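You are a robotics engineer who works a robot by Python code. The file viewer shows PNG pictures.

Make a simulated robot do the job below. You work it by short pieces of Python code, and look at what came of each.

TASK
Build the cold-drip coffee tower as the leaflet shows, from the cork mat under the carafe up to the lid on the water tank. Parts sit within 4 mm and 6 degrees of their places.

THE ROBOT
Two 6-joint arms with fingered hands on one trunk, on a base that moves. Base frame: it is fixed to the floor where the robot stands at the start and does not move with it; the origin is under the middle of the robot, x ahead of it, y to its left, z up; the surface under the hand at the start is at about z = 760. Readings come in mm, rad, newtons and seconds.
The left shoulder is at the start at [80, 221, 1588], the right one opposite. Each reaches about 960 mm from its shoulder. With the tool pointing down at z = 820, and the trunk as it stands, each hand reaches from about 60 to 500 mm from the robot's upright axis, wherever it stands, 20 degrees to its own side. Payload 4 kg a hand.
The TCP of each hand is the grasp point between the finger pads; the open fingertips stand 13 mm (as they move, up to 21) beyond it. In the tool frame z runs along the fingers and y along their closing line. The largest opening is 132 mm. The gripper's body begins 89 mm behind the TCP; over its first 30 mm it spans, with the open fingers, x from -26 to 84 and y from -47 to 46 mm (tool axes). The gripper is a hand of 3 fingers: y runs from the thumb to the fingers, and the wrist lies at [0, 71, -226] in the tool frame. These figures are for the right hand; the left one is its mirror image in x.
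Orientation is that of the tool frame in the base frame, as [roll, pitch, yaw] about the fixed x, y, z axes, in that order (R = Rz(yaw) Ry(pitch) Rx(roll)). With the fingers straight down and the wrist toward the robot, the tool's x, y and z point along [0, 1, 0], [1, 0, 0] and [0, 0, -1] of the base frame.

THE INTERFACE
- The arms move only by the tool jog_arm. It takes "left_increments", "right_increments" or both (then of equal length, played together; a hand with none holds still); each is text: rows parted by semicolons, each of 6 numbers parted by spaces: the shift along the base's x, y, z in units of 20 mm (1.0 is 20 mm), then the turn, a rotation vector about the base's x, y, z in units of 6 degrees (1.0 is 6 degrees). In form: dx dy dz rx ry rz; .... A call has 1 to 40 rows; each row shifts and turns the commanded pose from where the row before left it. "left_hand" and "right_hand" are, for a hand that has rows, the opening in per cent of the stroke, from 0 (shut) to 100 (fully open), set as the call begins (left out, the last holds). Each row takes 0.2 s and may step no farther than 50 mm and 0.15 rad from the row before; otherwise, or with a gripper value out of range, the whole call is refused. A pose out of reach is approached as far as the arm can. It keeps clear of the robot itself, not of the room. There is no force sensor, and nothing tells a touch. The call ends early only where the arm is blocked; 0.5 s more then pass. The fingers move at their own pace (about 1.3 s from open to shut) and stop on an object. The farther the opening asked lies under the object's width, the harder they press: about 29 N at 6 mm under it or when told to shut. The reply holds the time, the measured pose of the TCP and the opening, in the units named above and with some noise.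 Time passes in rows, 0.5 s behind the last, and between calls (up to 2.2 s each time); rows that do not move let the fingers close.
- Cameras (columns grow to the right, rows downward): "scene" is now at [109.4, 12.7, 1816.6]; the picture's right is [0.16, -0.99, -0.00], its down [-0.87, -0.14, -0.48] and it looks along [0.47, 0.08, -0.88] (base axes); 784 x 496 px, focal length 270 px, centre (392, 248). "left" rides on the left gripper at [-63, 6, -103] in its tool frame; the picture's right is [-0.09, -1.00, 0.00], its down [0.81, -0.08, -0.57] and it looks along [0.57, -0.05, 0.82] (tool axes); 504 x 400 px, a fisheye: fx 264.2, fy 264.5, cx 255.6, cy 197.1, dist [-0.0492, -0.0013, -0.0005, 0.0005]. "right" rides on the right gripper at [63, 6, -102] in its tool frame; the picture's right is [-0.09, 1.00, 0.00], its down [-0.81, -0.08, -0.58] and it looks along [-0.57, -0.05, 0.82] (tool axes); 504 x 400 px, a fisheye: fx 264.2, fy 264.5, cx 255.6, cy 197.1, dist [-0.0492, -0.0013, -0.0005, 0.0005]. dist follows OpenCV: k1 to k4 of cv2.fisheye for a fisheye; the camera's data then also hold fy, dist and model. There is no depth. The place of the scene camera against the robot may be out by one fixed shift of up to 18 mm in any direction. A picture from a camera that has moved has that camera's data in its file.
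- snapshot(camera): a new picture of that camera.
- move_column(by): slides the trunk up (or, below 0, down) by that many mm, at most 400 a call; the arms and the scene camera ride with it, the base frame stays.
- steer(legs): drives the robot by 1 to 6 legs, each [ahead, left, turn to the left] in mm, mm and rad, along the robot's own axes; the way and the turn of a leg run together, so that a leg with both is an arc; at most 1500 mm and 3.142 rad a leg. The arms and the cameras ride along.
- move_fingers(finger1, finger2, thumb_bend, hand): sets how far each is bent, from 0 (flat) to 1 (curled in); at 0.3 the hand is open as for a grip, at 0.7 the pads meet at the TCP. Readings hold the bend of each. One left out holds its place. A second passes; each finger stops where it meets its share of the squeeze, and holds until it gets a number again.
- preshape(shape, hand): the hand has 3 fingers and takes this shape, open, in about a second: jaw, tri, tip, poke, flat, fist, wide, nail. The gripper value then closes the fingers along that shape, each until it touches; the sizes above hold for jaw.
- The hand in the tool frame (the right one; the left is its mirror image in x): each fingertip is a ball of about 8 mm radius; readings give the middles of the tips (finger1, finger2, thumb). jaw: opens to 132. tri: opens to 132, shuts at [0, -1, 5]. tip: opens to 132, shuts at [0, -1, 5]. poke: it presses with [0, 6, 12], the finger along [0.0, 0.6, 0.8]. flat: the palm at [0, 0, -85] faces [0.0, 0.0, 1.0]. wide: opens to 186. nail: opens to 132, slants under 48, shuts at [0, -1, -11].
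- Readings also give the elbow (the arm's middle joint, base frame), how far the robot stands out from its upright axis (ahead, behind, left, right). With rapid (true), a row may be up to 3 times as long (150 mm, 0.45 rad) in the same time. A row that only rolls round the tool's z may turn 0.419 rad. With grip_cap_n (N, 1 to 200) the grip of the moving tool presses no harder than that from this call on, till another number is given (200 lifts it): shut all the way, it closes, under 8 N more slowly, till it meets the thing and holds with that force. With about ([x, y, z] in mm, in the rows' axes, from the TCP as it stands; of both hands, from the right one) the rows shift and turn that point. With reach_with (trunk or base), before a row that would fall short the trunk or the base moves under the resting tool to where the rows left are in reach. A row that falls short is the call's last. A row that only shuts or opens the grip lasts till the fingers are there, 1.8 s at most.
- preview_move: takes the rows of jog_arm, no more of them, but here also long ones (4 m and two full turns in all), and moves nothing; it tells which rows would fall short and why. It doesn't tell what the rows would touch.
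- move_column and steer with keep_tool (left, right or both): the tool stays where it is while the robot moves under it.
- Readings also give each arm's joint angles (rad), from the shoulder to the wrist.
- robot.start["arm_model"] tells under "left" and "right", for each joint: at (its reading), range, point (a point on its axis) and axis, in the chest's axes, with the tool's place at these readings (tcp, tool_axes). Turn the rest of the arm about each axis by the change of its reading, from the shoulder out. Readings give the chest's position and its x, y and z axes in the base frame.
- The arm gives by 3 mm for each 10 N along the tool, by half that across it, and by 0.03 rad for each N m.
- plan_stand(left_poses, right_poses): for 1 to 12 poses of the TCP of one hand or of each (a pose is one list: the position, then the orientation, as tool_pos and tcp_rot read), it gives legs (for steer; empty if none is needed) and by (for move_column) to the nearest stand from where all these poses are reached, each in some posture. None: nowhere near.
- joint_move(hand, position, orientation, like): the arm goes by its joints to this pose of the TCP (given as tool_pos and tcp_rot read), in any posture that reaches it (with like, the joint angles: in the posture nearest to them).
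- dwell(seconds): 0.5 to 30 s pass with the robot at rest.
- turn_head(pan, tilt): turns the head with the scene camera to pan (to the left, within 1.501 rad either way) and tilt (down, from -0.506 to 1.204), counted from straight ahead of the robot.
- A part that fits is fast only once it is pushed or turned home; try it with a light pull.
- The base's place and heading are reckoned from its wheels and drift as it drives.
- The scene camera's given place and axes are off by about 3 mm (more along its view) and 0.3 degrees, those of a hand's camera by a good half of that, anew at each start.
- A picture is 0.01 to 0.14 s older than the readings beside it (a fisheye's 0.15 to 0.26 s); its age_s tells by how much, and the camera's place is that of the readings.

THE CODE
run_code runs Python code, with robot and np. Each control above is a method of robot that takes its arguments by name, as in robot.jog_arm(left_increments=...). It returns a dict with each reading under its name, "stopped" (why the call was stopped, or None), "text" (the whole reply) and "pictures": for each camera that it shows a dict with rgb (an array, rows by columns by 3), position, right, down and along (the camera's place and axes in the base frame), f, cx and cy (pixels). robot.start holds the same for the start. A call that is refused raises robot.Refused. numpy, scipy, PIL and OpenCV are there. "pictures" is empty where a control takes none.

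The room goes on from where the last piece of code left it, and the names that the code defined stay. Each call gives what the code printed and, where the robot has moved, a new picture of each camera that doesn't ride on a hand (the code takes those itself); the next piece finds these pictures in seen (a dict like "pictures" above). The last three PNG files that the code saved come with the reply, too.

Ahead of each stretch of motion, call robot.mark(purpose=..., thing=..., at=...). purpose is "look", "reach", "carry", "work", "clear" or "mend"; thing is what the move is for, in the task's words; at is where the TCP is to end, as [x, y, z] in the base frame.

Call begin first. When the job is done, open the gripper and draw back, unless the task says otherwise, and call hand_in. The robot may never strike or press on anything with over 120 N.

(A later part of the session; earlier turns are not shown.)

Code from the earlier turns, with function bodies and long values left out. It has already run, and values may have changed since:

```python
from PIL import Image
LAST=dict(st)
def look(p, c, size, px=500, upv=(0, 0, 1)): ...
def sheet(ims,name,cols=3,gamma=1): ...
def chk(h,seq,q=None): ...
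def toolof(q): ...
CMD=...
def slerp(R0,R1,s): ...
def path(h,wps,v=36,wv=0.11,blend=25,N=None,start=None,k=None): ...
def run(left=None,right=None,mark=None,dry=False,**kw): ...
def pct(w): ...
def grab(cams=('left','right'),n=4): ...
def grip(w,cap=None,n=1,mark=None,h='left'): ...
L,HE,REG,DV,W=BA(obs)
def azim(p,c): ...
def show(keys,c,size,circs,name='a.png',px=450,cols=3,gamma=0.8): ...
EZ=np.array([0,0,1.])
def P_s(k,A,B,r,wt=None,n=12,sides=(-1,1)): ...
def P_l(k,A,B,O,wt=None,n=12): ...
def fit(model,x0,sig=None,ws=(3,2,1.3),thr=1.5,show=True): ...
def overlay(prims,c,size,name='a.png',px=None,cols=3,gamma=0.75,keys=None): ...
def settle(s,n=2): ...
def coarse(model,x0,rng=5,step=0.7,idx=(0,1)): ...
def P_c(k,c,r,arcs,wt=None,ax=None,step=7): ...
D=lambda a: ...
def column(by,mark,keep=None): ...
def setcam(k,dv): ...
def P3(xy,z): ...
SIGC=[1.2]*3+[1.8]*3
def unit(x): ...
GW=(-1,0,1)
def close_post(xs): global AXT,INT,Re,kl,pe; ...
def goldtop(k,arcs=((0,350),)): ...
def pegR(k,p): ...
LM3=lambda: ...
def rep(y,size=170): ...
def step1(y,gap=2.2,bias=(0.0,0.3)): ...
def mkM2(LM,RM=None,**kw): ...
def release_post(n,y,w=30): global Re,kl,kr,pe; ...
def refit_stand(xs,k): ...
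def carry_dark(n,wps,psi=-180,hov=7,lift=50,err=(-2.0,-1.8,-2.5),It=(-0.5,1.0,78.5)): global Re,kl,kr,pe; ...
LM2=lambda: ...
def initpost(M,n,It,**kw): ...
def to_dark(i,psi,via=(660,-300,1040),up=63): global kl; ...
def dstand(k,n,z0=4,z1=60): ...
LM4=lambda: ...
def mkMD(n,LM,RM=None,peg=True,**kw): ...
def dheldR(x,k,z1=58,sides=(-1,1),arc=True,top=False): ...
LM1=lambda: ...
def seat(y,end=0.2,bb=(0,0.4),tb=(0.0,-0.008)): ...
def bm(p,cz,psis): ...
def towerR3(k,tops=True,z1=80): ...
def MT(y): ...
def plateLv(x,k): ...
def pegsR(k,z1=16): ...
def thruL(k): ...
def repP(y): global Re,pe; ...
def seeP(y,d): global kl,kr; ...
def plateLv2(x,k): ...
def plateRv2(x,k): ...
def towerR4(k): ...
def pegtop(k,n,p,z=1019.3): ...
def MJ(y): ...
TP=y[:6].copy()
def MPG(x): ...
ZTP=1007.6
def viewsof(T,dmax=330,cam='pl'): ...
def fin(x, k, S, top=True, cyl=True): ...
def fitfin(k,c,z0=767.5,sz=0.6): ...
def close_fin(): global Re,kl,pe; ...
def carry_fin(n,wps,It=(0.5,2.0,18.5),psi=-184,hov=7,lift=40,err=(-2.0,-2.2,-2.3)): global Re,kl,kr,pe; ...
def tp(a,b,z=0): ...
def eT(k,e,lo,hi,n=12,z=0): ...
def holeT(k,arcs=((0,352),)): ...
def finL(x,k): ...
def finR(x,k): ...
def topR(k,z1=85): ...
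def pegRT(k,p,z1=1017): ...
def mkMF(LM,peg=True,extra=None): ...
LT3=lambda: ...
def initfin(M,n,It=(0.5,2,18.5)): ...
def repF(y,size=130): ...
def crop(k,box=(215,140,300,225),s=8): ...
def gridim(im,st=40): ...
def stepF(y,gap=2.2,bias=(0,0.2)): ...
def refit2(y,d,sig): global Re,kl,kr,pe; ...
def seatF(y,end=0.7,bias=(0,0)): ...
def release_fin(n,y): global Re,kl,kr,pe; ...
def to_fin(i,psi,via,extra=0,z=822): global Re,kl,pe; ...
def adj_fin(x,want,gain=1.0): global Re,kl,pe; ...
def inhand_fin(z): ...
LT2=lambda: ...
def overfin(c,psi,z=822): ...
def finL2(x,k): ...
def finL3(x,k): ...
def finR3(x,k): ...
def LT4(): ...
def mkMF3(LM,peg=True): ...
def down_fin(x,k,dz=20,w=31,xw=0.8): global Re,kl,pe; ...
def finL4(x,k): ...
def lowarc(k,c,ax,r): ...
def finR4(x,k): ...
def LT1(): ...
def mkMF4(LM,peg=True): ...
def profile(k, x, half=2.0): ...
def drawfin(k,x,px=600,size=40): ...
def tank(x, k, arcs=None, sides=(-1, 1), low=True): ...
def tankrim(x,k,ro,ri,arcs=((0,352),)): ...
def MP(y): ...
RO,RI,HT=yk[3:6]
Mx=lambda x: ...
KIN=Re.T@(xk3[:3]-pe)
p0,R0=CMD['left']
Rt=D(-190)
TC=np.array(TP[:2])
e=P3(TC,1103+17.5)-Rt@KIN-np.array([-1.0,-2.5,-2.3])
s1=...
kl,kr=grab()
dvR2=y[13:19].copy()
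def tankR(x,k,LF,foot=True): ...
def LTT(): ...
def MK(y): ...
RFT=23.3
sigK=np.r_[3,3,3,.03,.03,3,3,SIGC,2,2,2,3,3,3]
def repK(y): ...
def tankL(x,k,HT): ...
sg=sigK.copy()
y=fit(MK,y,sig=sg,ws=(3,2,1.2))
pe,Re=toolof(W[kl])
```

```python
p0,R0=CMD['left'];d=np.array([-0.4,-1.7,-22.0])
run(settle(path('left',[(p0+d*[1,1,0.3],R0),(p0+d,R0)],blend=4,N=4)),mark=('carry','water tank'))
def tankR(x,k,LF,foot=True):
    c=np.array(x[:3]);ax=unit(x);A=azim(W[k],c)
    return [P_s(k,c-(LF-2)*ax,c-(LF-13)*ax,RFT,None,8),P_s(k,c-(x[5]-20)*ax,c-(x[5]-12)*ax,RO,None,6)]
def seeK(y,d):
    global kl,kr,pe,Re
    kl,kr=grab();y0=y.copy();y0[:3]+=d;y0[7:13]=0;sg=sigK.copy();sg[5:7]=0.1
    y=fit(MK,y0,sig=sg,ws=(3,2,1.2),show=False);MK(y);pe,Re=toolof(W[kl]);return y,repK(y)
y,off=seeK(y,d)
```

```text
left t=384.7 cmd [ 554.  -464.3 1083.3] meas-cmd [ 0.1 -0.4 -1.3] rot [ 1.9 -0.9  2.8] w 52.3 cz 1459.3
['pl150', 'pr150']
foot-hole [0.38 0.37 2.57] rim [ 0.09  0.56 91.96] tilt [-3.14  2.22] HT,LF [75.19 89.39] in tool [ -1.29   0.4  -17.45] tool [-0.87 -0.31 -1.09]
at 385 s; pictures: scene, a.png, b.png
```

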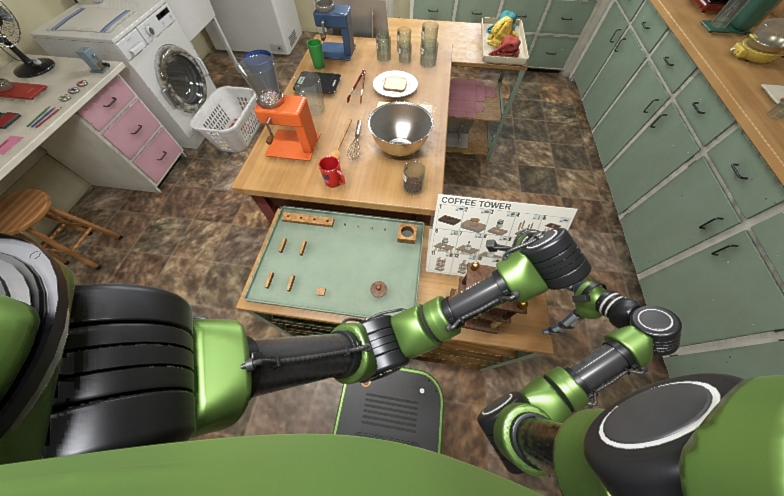

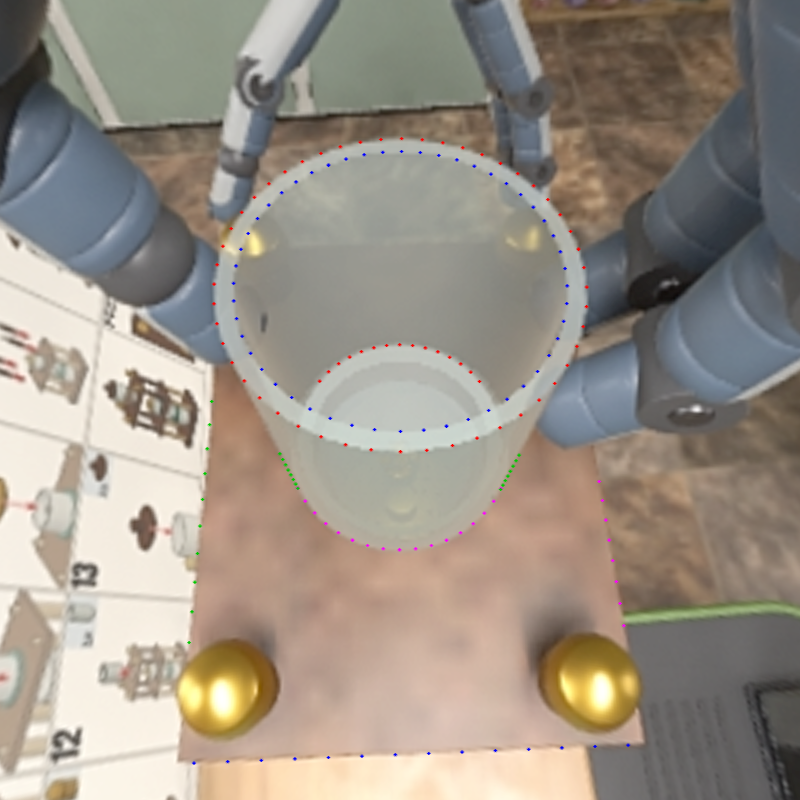

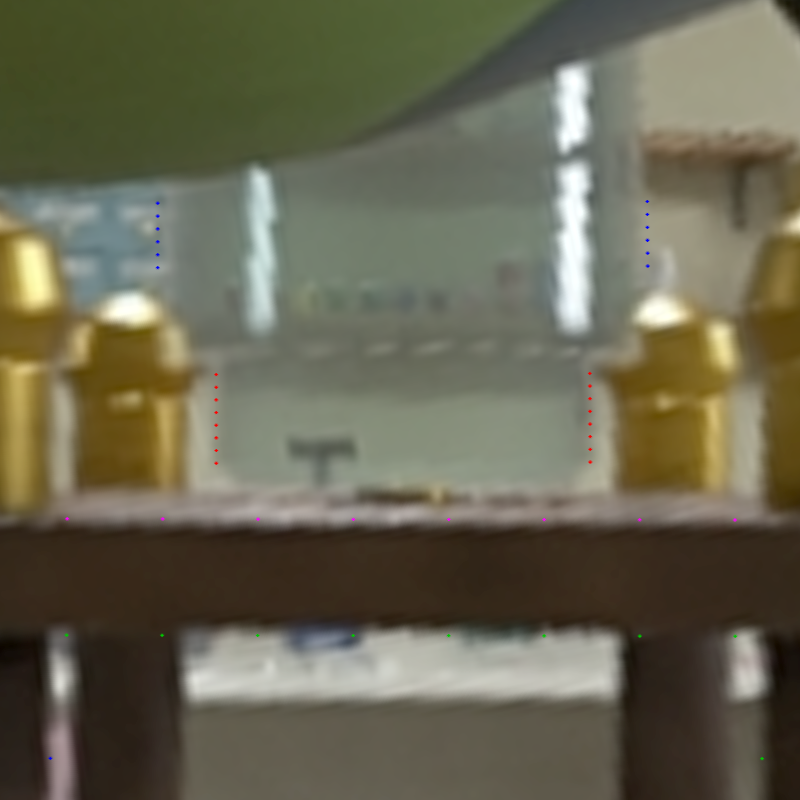

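```python
p0,R0=CMD['left'];d=np.array([-0.3,-0.1,-16.7])
s=[(p0+[-0.3,-0.1,-1.5],R0),(p0+[-0.3,-0.1,-4.5],R0)];s+=path('left',[(p0+d,R0)],N=3,start=s[-1],k=0.3)
run(settle(s),mark=('carry','water tank'))
def tankR(x,k,LF,foot=True):
    c=np.array(x[:3]);ax=unit(x);A=azim(W[k],c)
    return [P_s(k,c-(x[5]-38)*ax,c-(x[5]-30)*ax,RO,None,6),P_s(k,c-(LF+1.5)*ax,c-(LF+7.5)*ax,5.7,GW,6)]
y,off=seeK(y,d);print(y[2]-74.5-ZTP,LAST['left_fingertips'])
```

```text
left t=386.2 cmd [ 553.7 -464.4 1066.6] meas-cmd [-2.1 -2.9 -2.2] rot [2.2 1.2 2.8] w 52.3 cz 1459.4
['pl151', 'pr151']
foot-hole [ -0.43  -0.31 -14.71] rim [-1.07 -0.05 74.68] tilt [-7.17  2.9 ] HT,LF [75.18 89.39] in tool [ -1.25   0.44 -17.31] tool [-1.64 -0.81 -1.52]
0.2597739028316255 [[-12.4, 35.1, 5.3], [11.5, 33.5, 5.0], [0.1, -33.3, 3.0]]
at 386 s; pictures: scene, a.png, b.png
```

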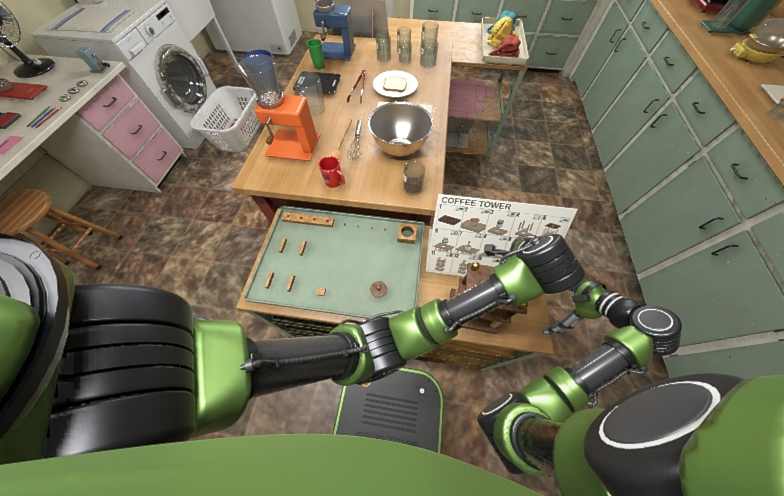

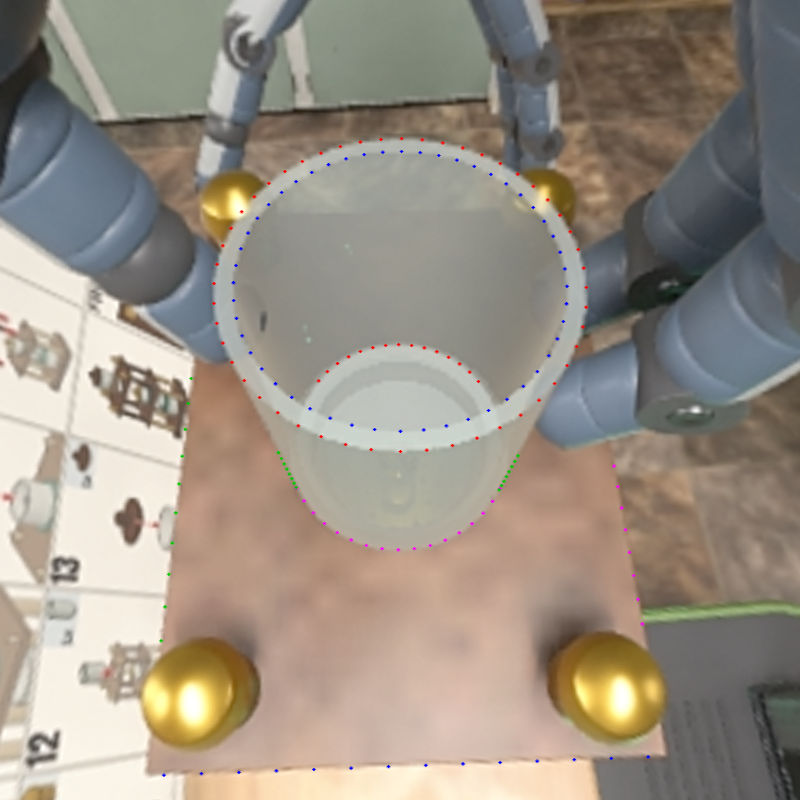

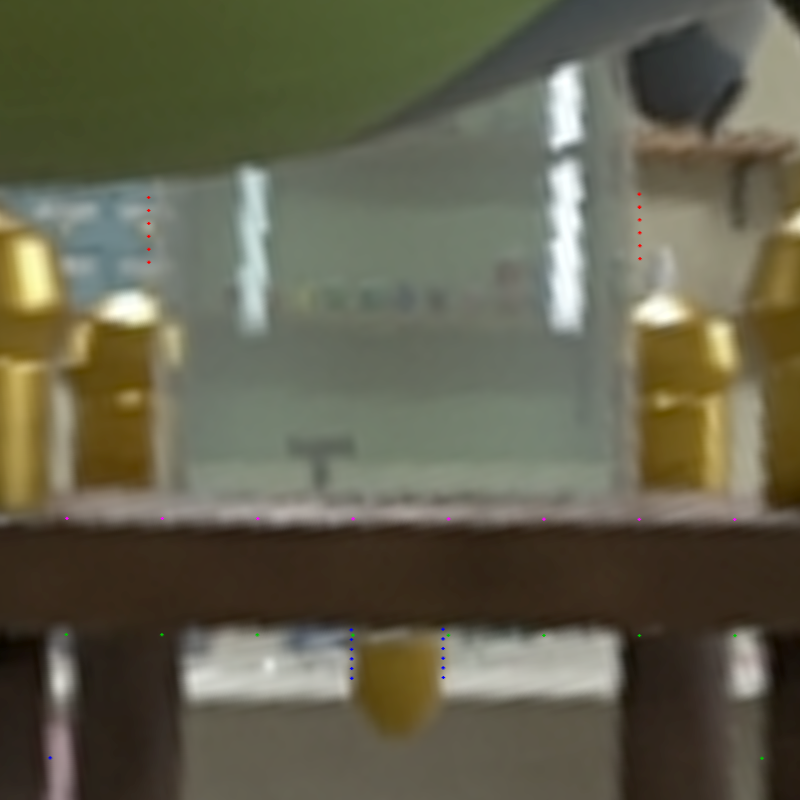

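```python
grip(80,mark=('clear','water tank'),n=2)
y,off=seeK(y,np.zeros(3));KR=y[:5].copy();yK=y.copy();print(KR)
g=viewsof((578,-128,785),330);print(g)
sel=[t[0] for t in sorted(g,key=lambda t:t[1]+1.5*t[2])][:8];print(sel)
show(sel,[578,-128,785],90,[],'a.png',px=400,cols=4,gamma=0.7)
```

```text
left t=387.8 cmd [ 553.7 -464.4 1066.6] meas-cmd [-1.5 -2.9 -2.3] rot [ 1.9 -0.9  2.8] w 79.9 cz 1459.3
['pl152', 'pr152']
foot-hole [ -0.55  -0.2  -15.18] rim [-0.86 -0.29 74.21] tilt [-3.45 -1.05] HT,LF [75.31 89.39] in tool [ -1.23   0.58 -17.54] tool [-1.27 -1.06 -2.23]
[ 552.05 -464.22 1081.89   -0.     -0.  ]
[('pl4', 265, 30, 116), ('pl11', 182, 54, 25), ('pl13', 221, 61, 25), ('pl5', 252, 24, 116), ('pl59', 204, 50, 116), ('pl60', 204, 50, 116), ('pl61', 186, 45, 116), ('pl62', 185, 44, 114), ('pl116', 217, 40, 80), ('pl117', 196, 32, 81), ('pl118', 196, 32, 81), ('pl130', 182, 51, -158)]
['pl117', 'pl118', 'pl62', 'pl61', 'pl130', 'pl11', 'pl116', 'pl59']
at 388 s; pictures: scene, b.png, a.png
```

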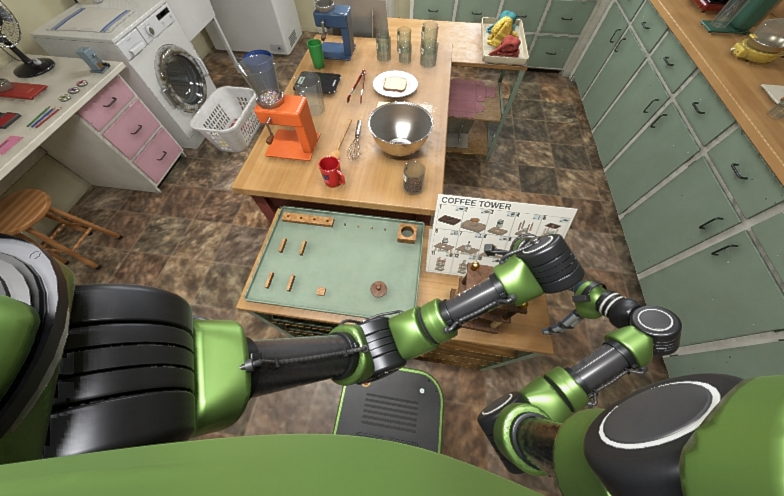

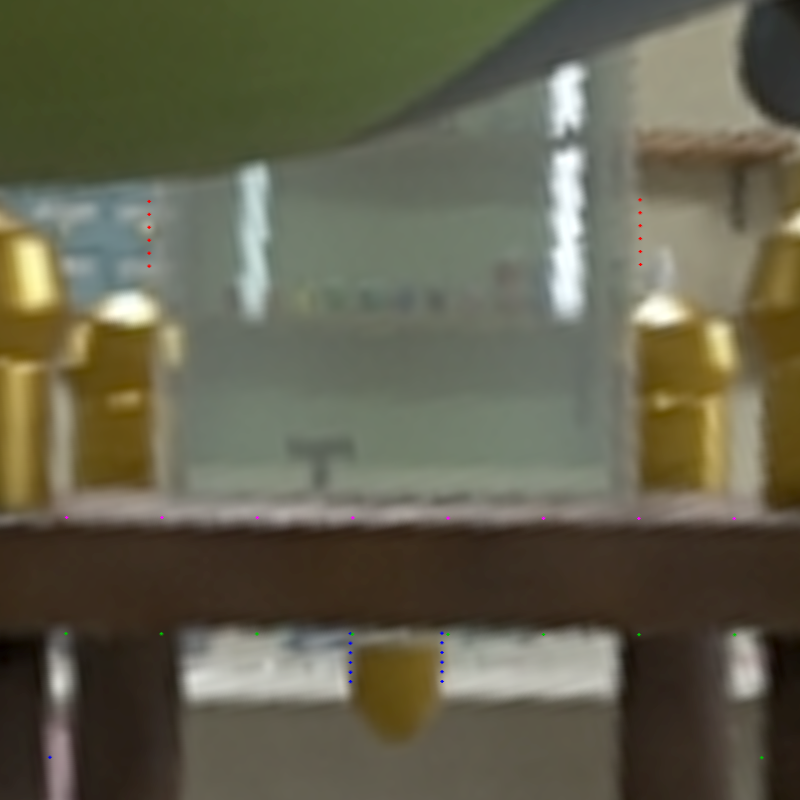

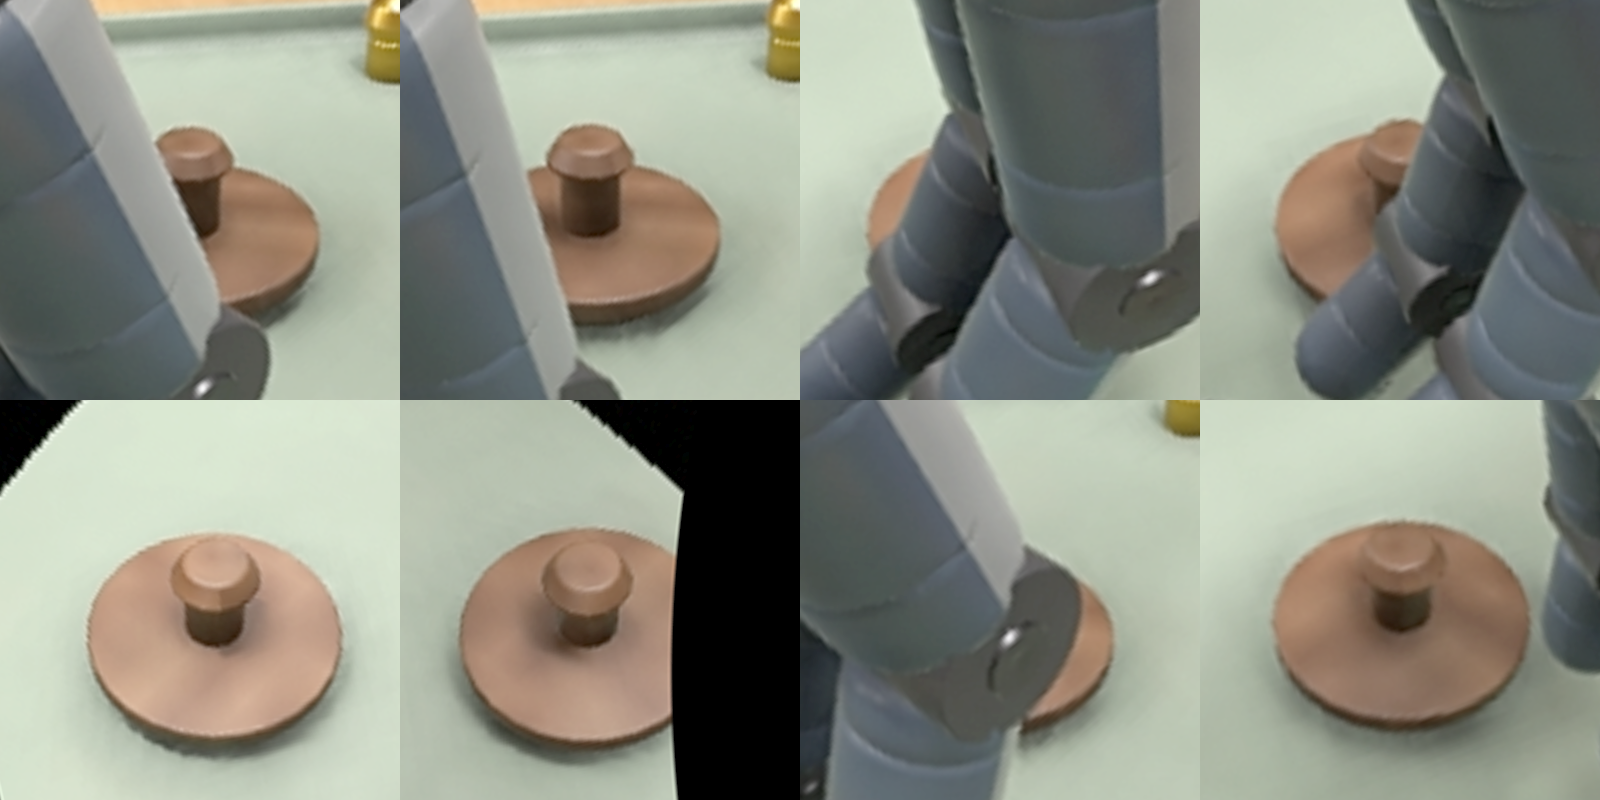

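```python
RW=(-1,1,0)
def lidM(x,k,S,arcs=((-60,60),),far=((100,140),(220,260)),head=True):
    # x: centre of the disc's top; S: r disc, thickness, r stem, r head, h head (widest), r top, h top
    c=np.array(x[:3]);ax=unit(x);A=azim(W[k],c);f=lambda ar:[(A+a0,A+a1) for a0,a1 in ar]
    o=[P_c(k,c,S[0],f(far),RW,ax),P_c(k,c-S[1]*ax,S[0],f(arcs),RW,ax),P_c(k,c,S[0],f(arcs),(-1,-1,-1),ax),P_c(k,c,S[2],f([(-60,60)]),(1,1,1),ax,15),P_s(k,c+1*ax,c+7*ax,S[2],(1,1,1),4)]
    if head: o+=[P_c(k,c+S[4]*ax,S[3],f([(-45,45)]),(-1,-1,-1),ax,10),P_c(k,c+S[4]*ax,S[3],f([(-100,-75),(75,100)]),None,ax,8),P_c(k,c+S[6]*ax,S[5],f([(-50,50)]),(-1,-1,-1),ax,15)]
    return o
kk=['pl130','pl59','pl4','pl5','pl118','pl11']
def MP(y):
    o=[]
    for j,k in enumerate(kk):
        x=np.r_[y[:3]+y[10+3*j:13+3*j],0,0]
        o+=lidM(x,k,y[3:10],**({'pl118':dict(arcs=((0,60),),far=((100,140),)),'pl11':dict(arcs=((-60,30),),far=((220,260),))}.get(k,{})))
    return o
y0=np.r_[578,-128,778,29,4,6.5,9.5,18,7,22.5,np.zeros(3*len(kk))];y0=coarse(MP,y0,rng=3,step=1.5,idx=(0,1,2))
yl=fit(MP,y0,sig=np.r_[3,3,3,2,2,1,1,3,1,3,np.full(3*len(kk),1.2)],ws=(4,3,2,1.2),show=False);print(yl[:10],yl[10:].reshape(-1,3));overlay(MP(yl),[578,-128,785],80,px=480)
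```

```text
[ 579.22 -130.85  776.4    29.82    0.86    6.69    9.81   17.86    6.71   21.47] [[ 0.91  0.18 -1.69]
 [-0.15  0.    1.07]
 [-2.85  4.65  0.95]
 [-0.26 -3.31 -0.84]
 [ 0.48 -0.91  0.35]
 [ 0.3   0.59 -0.23]]
at 388 s; pictures: a.png
```

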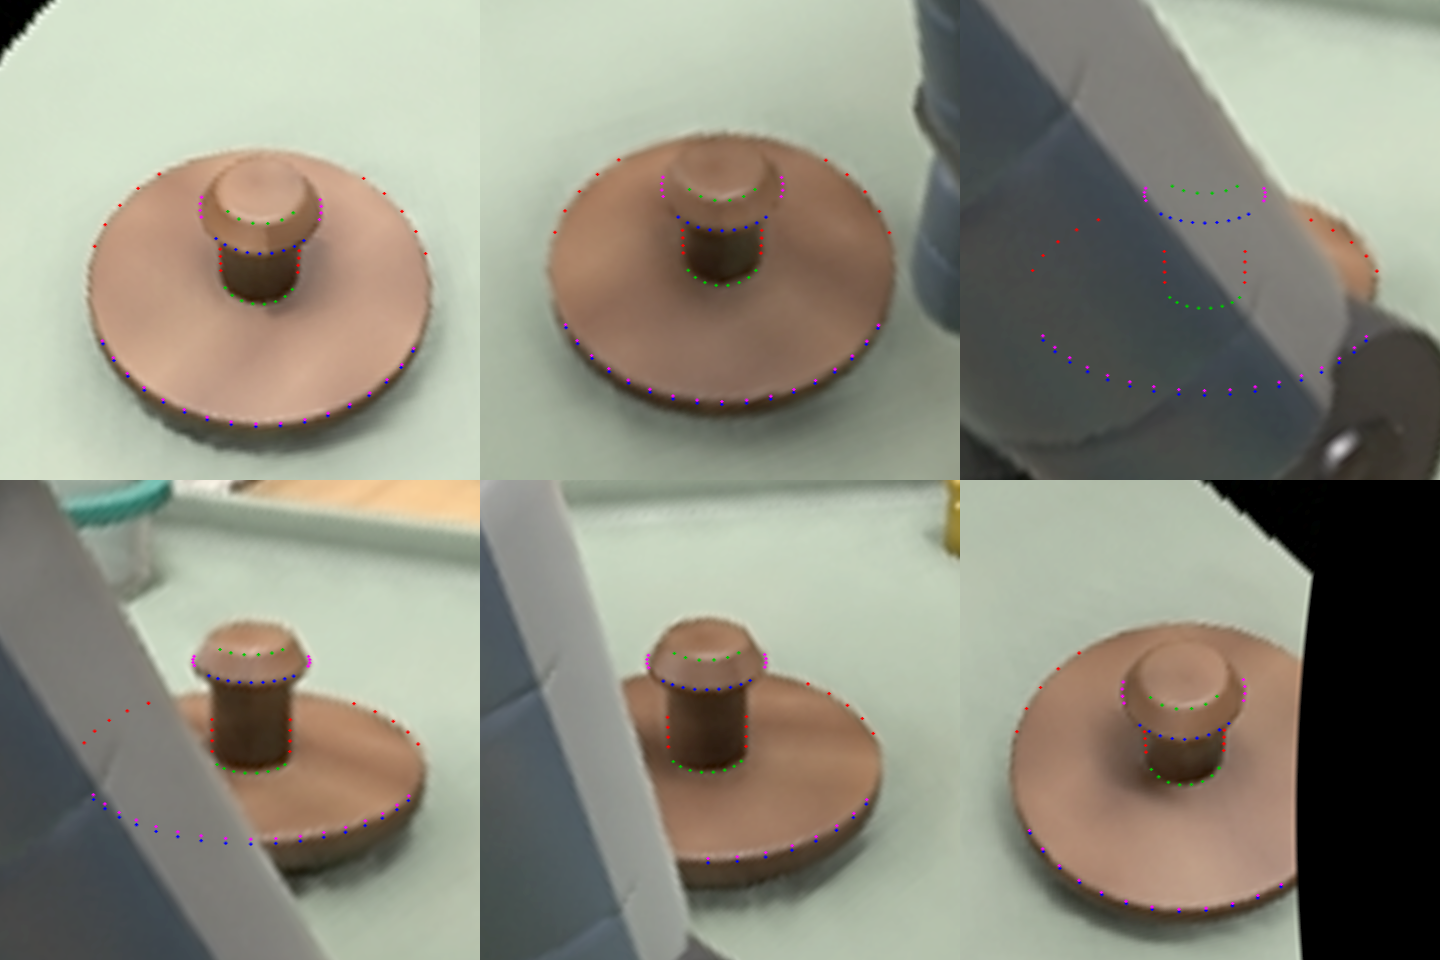

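```python
LS=[29.8,4.5,6.7,9.8,17.9,6.7,21.5];LC=np.array([579.5,-130.8,776.4])
column(85,('clear','water tank'))
p0,R0=CMD['left'];Rg=D(-155);pg=np.array([LC[0],LC[1],823])-Rg[:,1]*2.3-Rg[:,0]*1.0+[0.8,2.0,2.5]
s=path('left',[([565,-300,1135],D(-178)),(pg+[0,-20,110],D(-160)),(pg+[0,0,35],Rg),(pg,Rg)],v=42,blend=22)
print(chk('left',s)[0].round(2))
run(settle(s),mark=('reach','lid'),left_hand=pct(36))
kl,kr=grab();pe,Re=toolof(W[kl]);print(pe-CMD['left'][0]);setcam(kr,dvR2);krT=kr
Mx=lambda x:lidM(np.r_[x[:3],0,0],kl,LS,far=((110,250),))
xl=fit(Mx,coarse(Mx,LC,rng=[4,4,2],step=1,idx=(0,1,2)),sig=[3,3,1.5],ws=(2.5,1.5,1.2));overlay(Mx(xl),LC+[0,0,8],100,px=700);print(Re.T@(xl-pe))
Image.fromarray(look(W[kr],P3(TC,1040),200,800)[0]).save('b.png')
```

```text
left t=389.4 cmd [ 553.7 -464.4 1151.6] meas-cmd [-0.9 -0.7 -3.1] rot [ 3.8 -1.3  2.8] w 79.6 cz 1544.3
right t=389.4 cmd [ 548.8 -619.2 1033.6] meas-cmd [-0.7 -1.1 -0.9] rot [ 3.9 -0.7 -3.2] w 132.0 cz 1544.3
[-797.0, 43.0]
[0.37 0.35 0.33 0.31 0.3  0.34 0.41 0.48 0.56 0.65 0.71 0.79 0.89 0.97 1.02 1.04]
left t=393.0 cmd [ 582.  -126.9  825.5] meas-cmd [ 1.1 -0.2 -1.7] rot [ 1.2 -0.1  0.9] w 37.3 cz 1544.9
['pl153', 'pr153']
[-0.06 -0.94 -1.72]
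[ 579.912 -132.279  775.049] sd [0.06 0.08 0.2 ] res -0.09(18) 0.06(17) 0.11(15) -0.14(8) 0.24(3) -0.07(8) -0.00(6) -0.56(6)
[ 3.27  3.72 48.72]
at 393 s; pictures: scene, a.png, b.png
```

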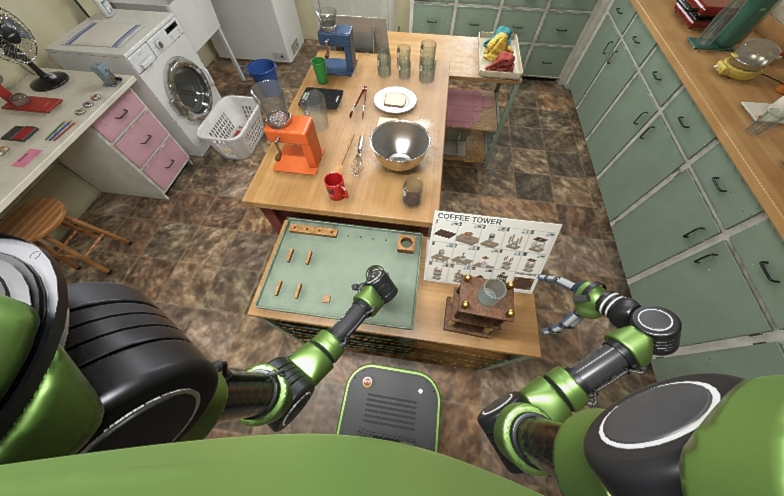

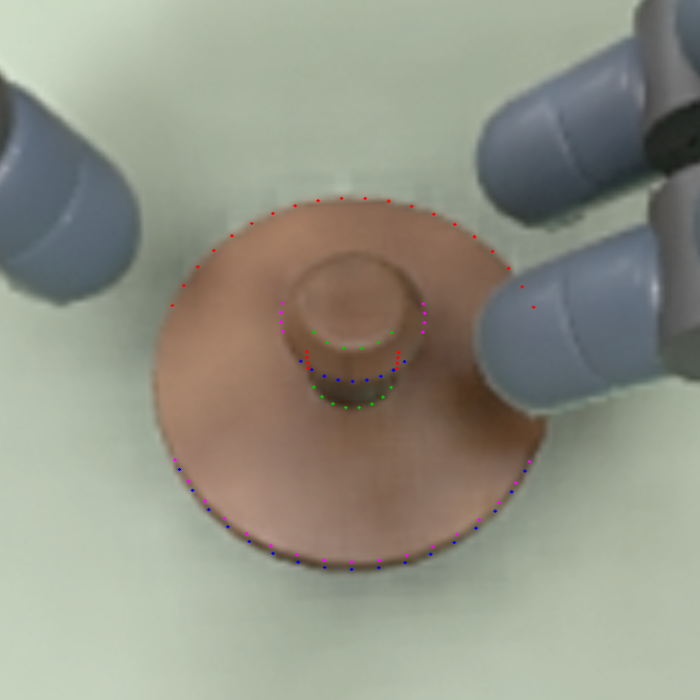

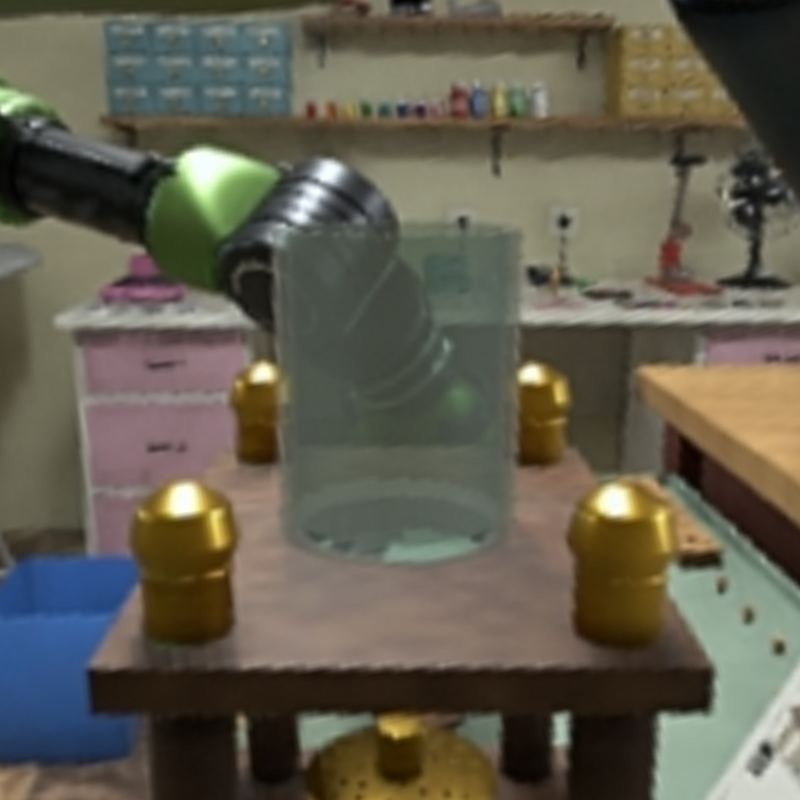

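```python
p0,R0=CMD['left'];d=xl-(pe+Re@[0.8,2.5,15.3]);print(d)
run(settle(path('left',[(p0+d*[1,1,0.25],R0),(p0+d,R0)],blend=4,N=5)),mark=('reach','lid'),left_hand=pct(27))
kl,=grab(('left',));pe,Re=toolof(W[kl]);print(pe-CMD['left'][0])
def lidL(x,k,far=((165,225),),arcs=((-75,30),),stem=False):
    c=np.array(x[:3]);ax=unit(x);A=azim(W[k],c);f=lambda ar:[(A+a0,A+a1) for a0,a1 in ar];S=LS
    return [P_c(k,c,S[0],f(far),None,ax),P_c(k,c,S[0],f(arcs),(-1,-1,-1),ax),P_c(k,c+S[4]*ax,S[3],f([(-60,25)]),(-1,-1,-1),ax,10),P_c(k,c+S[6]*ax,S[5],f([(-50,50)]),(-1,-1,-1),ax,15)]
Mx=lambda x:lidL(np.r_[x[:3],0,0],kl)
xl2=fit(Mx,coarse(Mx,pe+Re@[0.8,2.5,14.5],rng=[3,3,3],step=1,idx=(0,1,2)),sig=[3,3,2],ws=(2.5,1.5,1.2));overlay(Mx(xl2),LC+[0,0,8],100,px=700);print(Re.T@(xl2-pe))
```

```text
[ -0.06  -2.68 -33.43]
left t=394.5 cmd [ 581.9 -129.6  792.1] meas-cmd [ 0.2 -0.8 -1.3] rot [ 1.2 -0.1  0.9] w 29.0 cz 1545.0
['pl154']
[-0.27 -0.73 -1.05]
[ 579.576 -131.664  776.255] sd [0.15 0.09 0.26] res -0.42(8) 0.05(12) 0.06(8) -0.61(6)
[ 0.34  2.44 14.77]
at 395 s; pictures: scene, a.png
```

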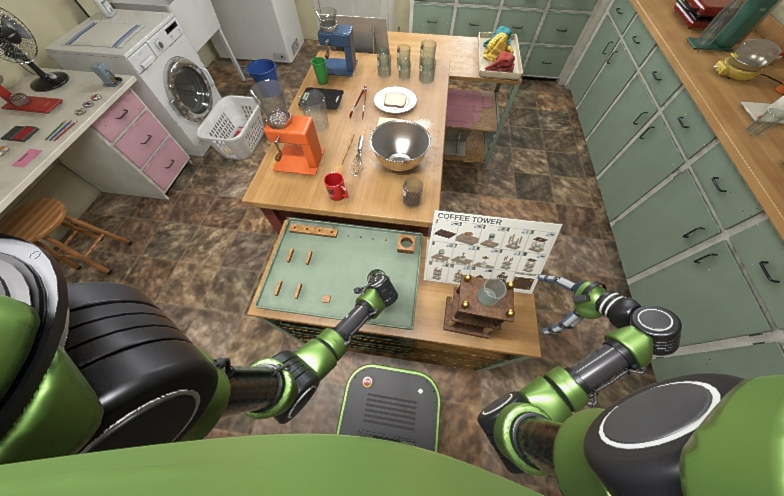

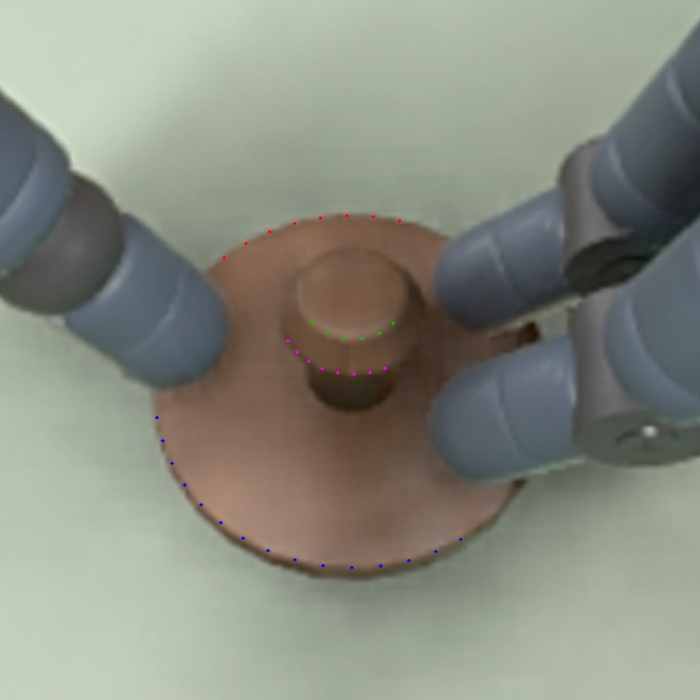

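```python
print(SIGC, dvR2, globals().get('sigK'))
overlay(lidL(np.r_[xl2[:3],0,0],kl),np.array(xl2[:3])+[0,0,8],110,'a.png',px=700)
```

```text
[1.2, 1.2, 1.2, 1.8, 1.8, 1.8] [ 0.32 -0.1   2.93 -7.29  0.48  2.06] [3.   3.   3.   0.03 0.03 3.   3.   1.2  1.2  1.2  1.8  1.8  1.8  2.   2.   2.   3.   3.   3.  ]
at 395 s; pictures: a.png
```

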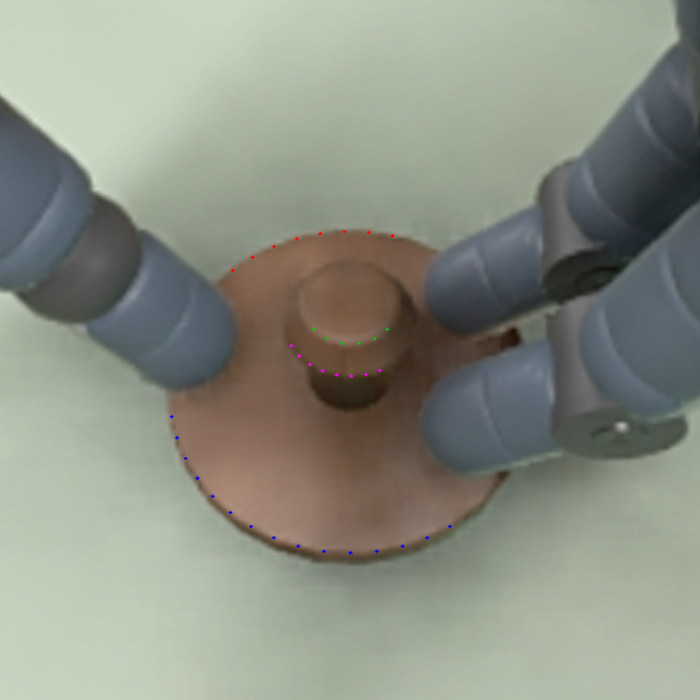

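```python
r=grip(0,cap=9,n=3,mark=('reach','lid'))
print(LAST['left_fingertips'],LAST['left_bend'])
kl,kr=grab();pe,Re=toolof(W[kl])
M=lambda x: lidL(x,kl)
x0=np.r_[xl2[:3],0,0]
xl3=fit(M,x0,sig=[3,3,1,.03,.03],ws=(4,3,2,1.3))
print('in tool',Re.T@(xl3[:3]-pe))
overlay(M(xl3),xl3[:3]+[0,0,8],110,'a.png',px=700)
```

```text
left t=395.8 cmd [ 581.9 -129.6  792.1] meas-cmd [ 0.5 -1.2 -0.8] rot [-0.7 -1.   0.9] w 3.6 cz 1545.0
[[-11.6, 10.1, 6.8], [12.1, 9.4, 6.0], [-0.5, -12.3, 4.3]] [0.69, 0.69, 0.68]
['pl155', 'pr155']
[ 580.737 -131.479  776.674    0.001    0.007] sd [0.13 0.1  0.23 0.01 0.01] res -0.02(7) -0.06(13) 0.58(8) -0.24(6)
in tool [ 0.25  1.47 14.79]
at 396 s; pictures: scene, a.png
```

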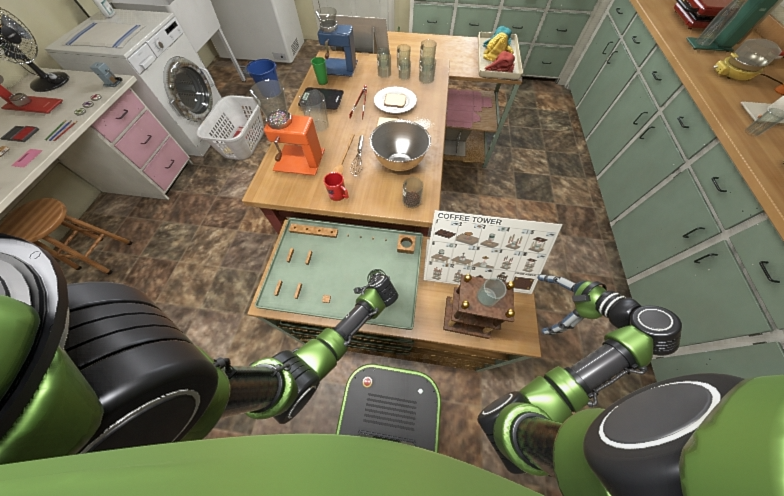

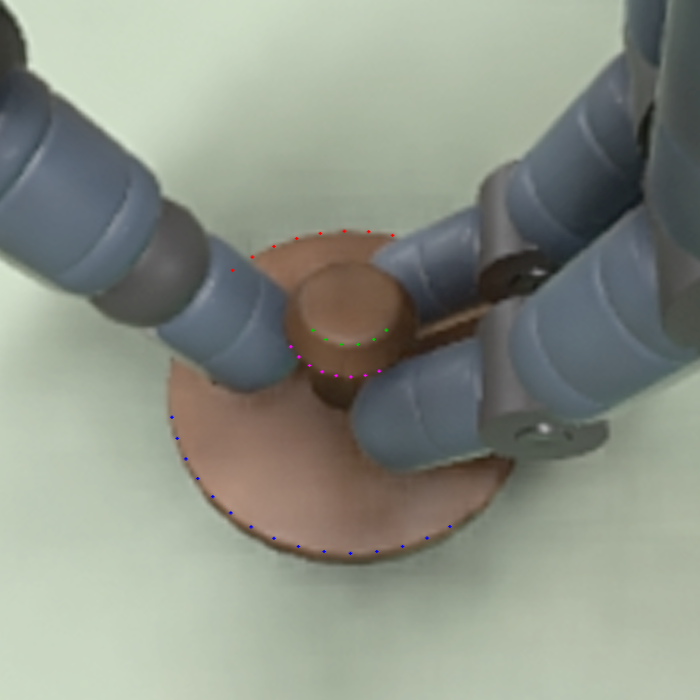

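```python
off=Re.T@(xl3[:3]-pe)
psi=-184;Rg=D(psi)
tgt=np.array([KR[0],KR[1],KR[2]+8+8.5])-Rg@off+np.array([1.3,1.5,2.0])
print(tgt)
p0,R0=CMD['left']
s=path('left',[(p0+[0,0,60],R0),((578,-250,1085),slerp(R0,Rg,0.6)),((566,-360,1135),slerp(R0,Rg,0.85)),((tgt[0],tgt[1],1135),Rg),(tgt,Rg)],v=40,blend=22)
for p,R in s: print(np.round(p,1))
run(settle(s,2),dry=True)
```

```text
[ 554.83 -462.58 1115.18]
[ 581.9 -129.6  800.1]
[ 581.9 -129.6  820.4]
[ 581.8 -132.4  852.3]
[ 581.3 -147.   885.7]
[ 580.8 -164.   918.6]
[ 580.2 -180.9  951.4]
[ 579.7 -197.9  984.2]
[ 579.1 -214.9 1017.1]
[ 578.6 -231.8 1049.9]
[ 577.7 -250.8 1080.6]
[ 574.6 -281.2 1099.2]
[ 570.9 -314.8 1114.5]
[ 567.3 -348.5 1129.3]
[ 563.4 -384.  1135. ]
[ 559.4 -420.8 1135. ]
[ 556.  -451.4 1133. ]
[ 555.  -461.1 1122. ]
[ 554.8 -462.6 1115.2]
left rows 20 max step 37.1 mm 0.043 rad min margin 0.33 q end [-1.04  0.44  1.6  -0.56 -1.59 -2.31]
every row is in reach
left fingertips at the last pose, as now bent (base frame): [[672.0, -222.0, 1107.0], [679.0, -245.0, 1107.0], [698.0, -227.0, 1109.0]]
at 396 s; pictures: scene
```

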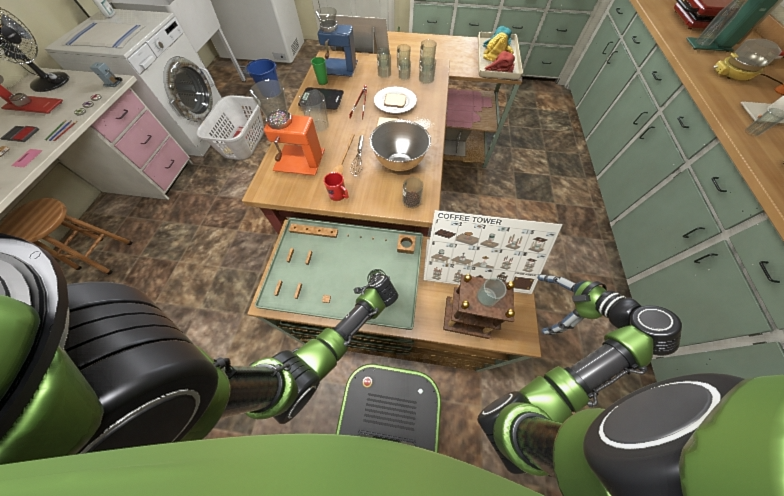

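```python
s=path('left',[(p0+[0,0,50],R0),((576,-270,1075),slerp(R0,Rg,0.65)),((564,-375,1128),slerp(R0,Rg,0.9)),((tgt[0],tgt[1],1128),Rg),(tgt,Rg)],v=40,blend=22)
r=run(settle(s,2),mark=('carry','lid'))
print(LAST['left_fingertips'])
kl,kr=grab();pe,Re=toolof(W[kl]);setcam(kr,dvR2)
c0=pe+Re@off;print(pe,c0)
overlay(lidL(np.r_[c0,0,0],kl)+LTT()+lidM(np.r_[c0,0,0],kr,LS)+tankrim(np.r_[KR,0,0],kr,RO,RI)+topR(kr),c0+[0,0,-20],220,'a.png')
overlay(lidL(np.r_[c0,0,0],kl)+tankrim(np.r_[KR,0,0],kr,RO,RI),c0+[0,0,-5],100,'b.png')
```

```text
left t=399.9 cmd [ 554.8 -462.6 1115.2] meas-cmd [-1.1 -3.9 -1.5] rot [ 3.  -0.8  7. ] w 6.1 cz 1544.5
[[-11.6, 9.4, 4.3], [12.3, 7.9, 5.8], [-0.4, -10.1, 3.3]]
['pl156', 'pr156']
[ 553.11 -464.77 1113.25] [ 551.63 -464.86 1098.46]
at 400 s; pictures: scene, a.png, b.png
```

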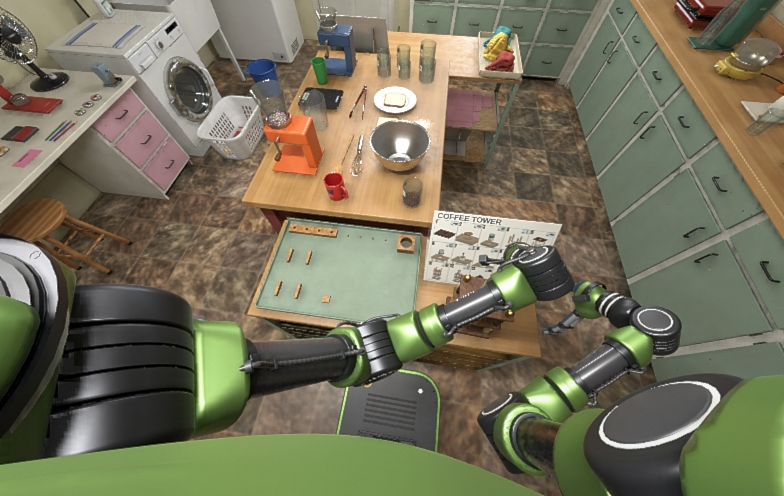

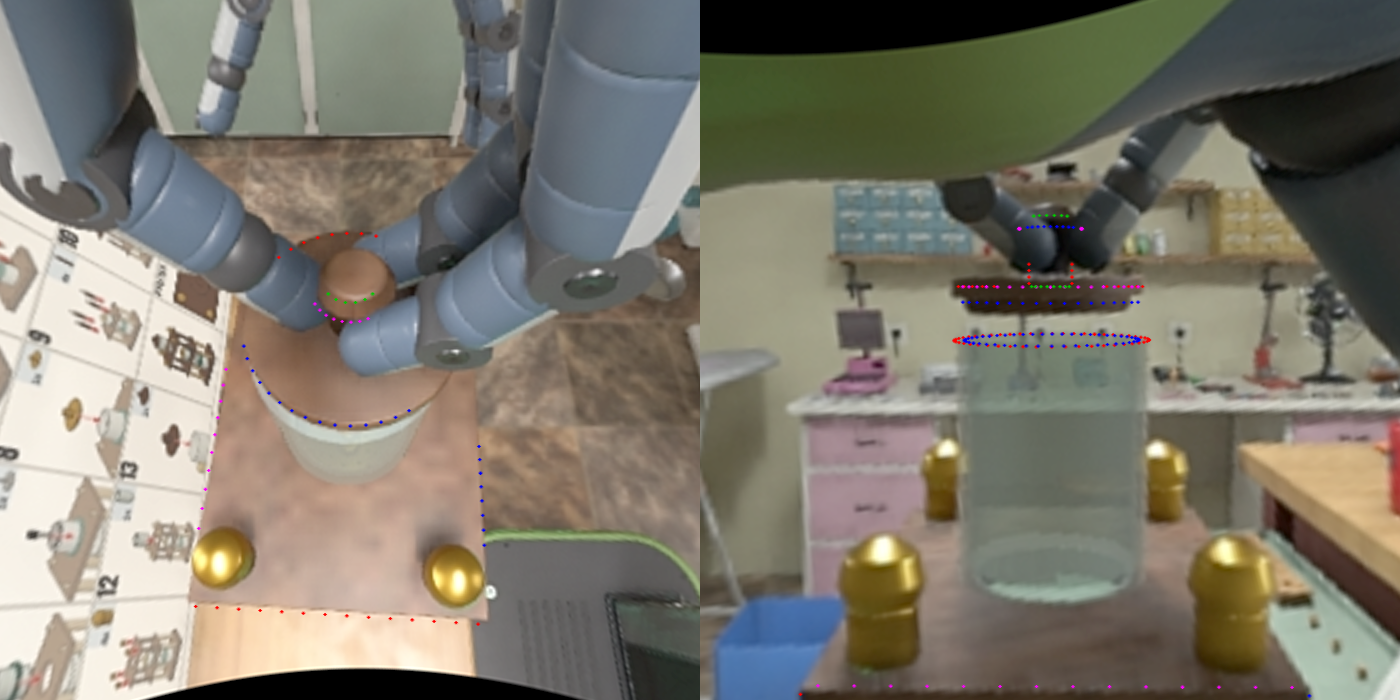

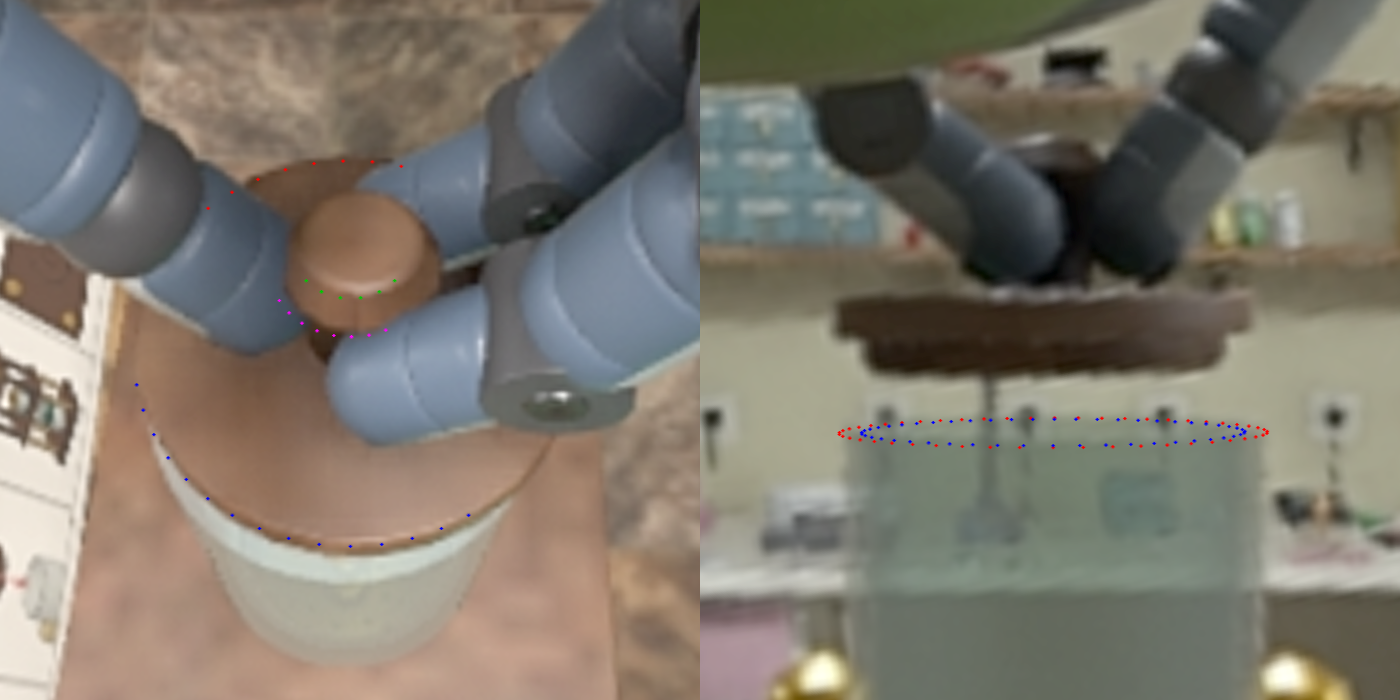

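```python
def lidR(x,k,rb,hb,th=4.5,rd=29.8):
    c=np.array(x[:3]);ax=unit(x);A=azim(W[k],c)
    o=[P_s(k,c-1.2*ax,c-(th-0.8)*ax,rd,(1,1,1),3),P_s(k,c-(th+1.5)*ax,c-(hb-1)*ax,rb,(1,1,1),3)]
    return o
overlay([],c0+[0,0,-5],80,'b.png',keys=[kr],px=1200,gamma=0.6)
```

```text
at 400 s; pictures: b.png
```

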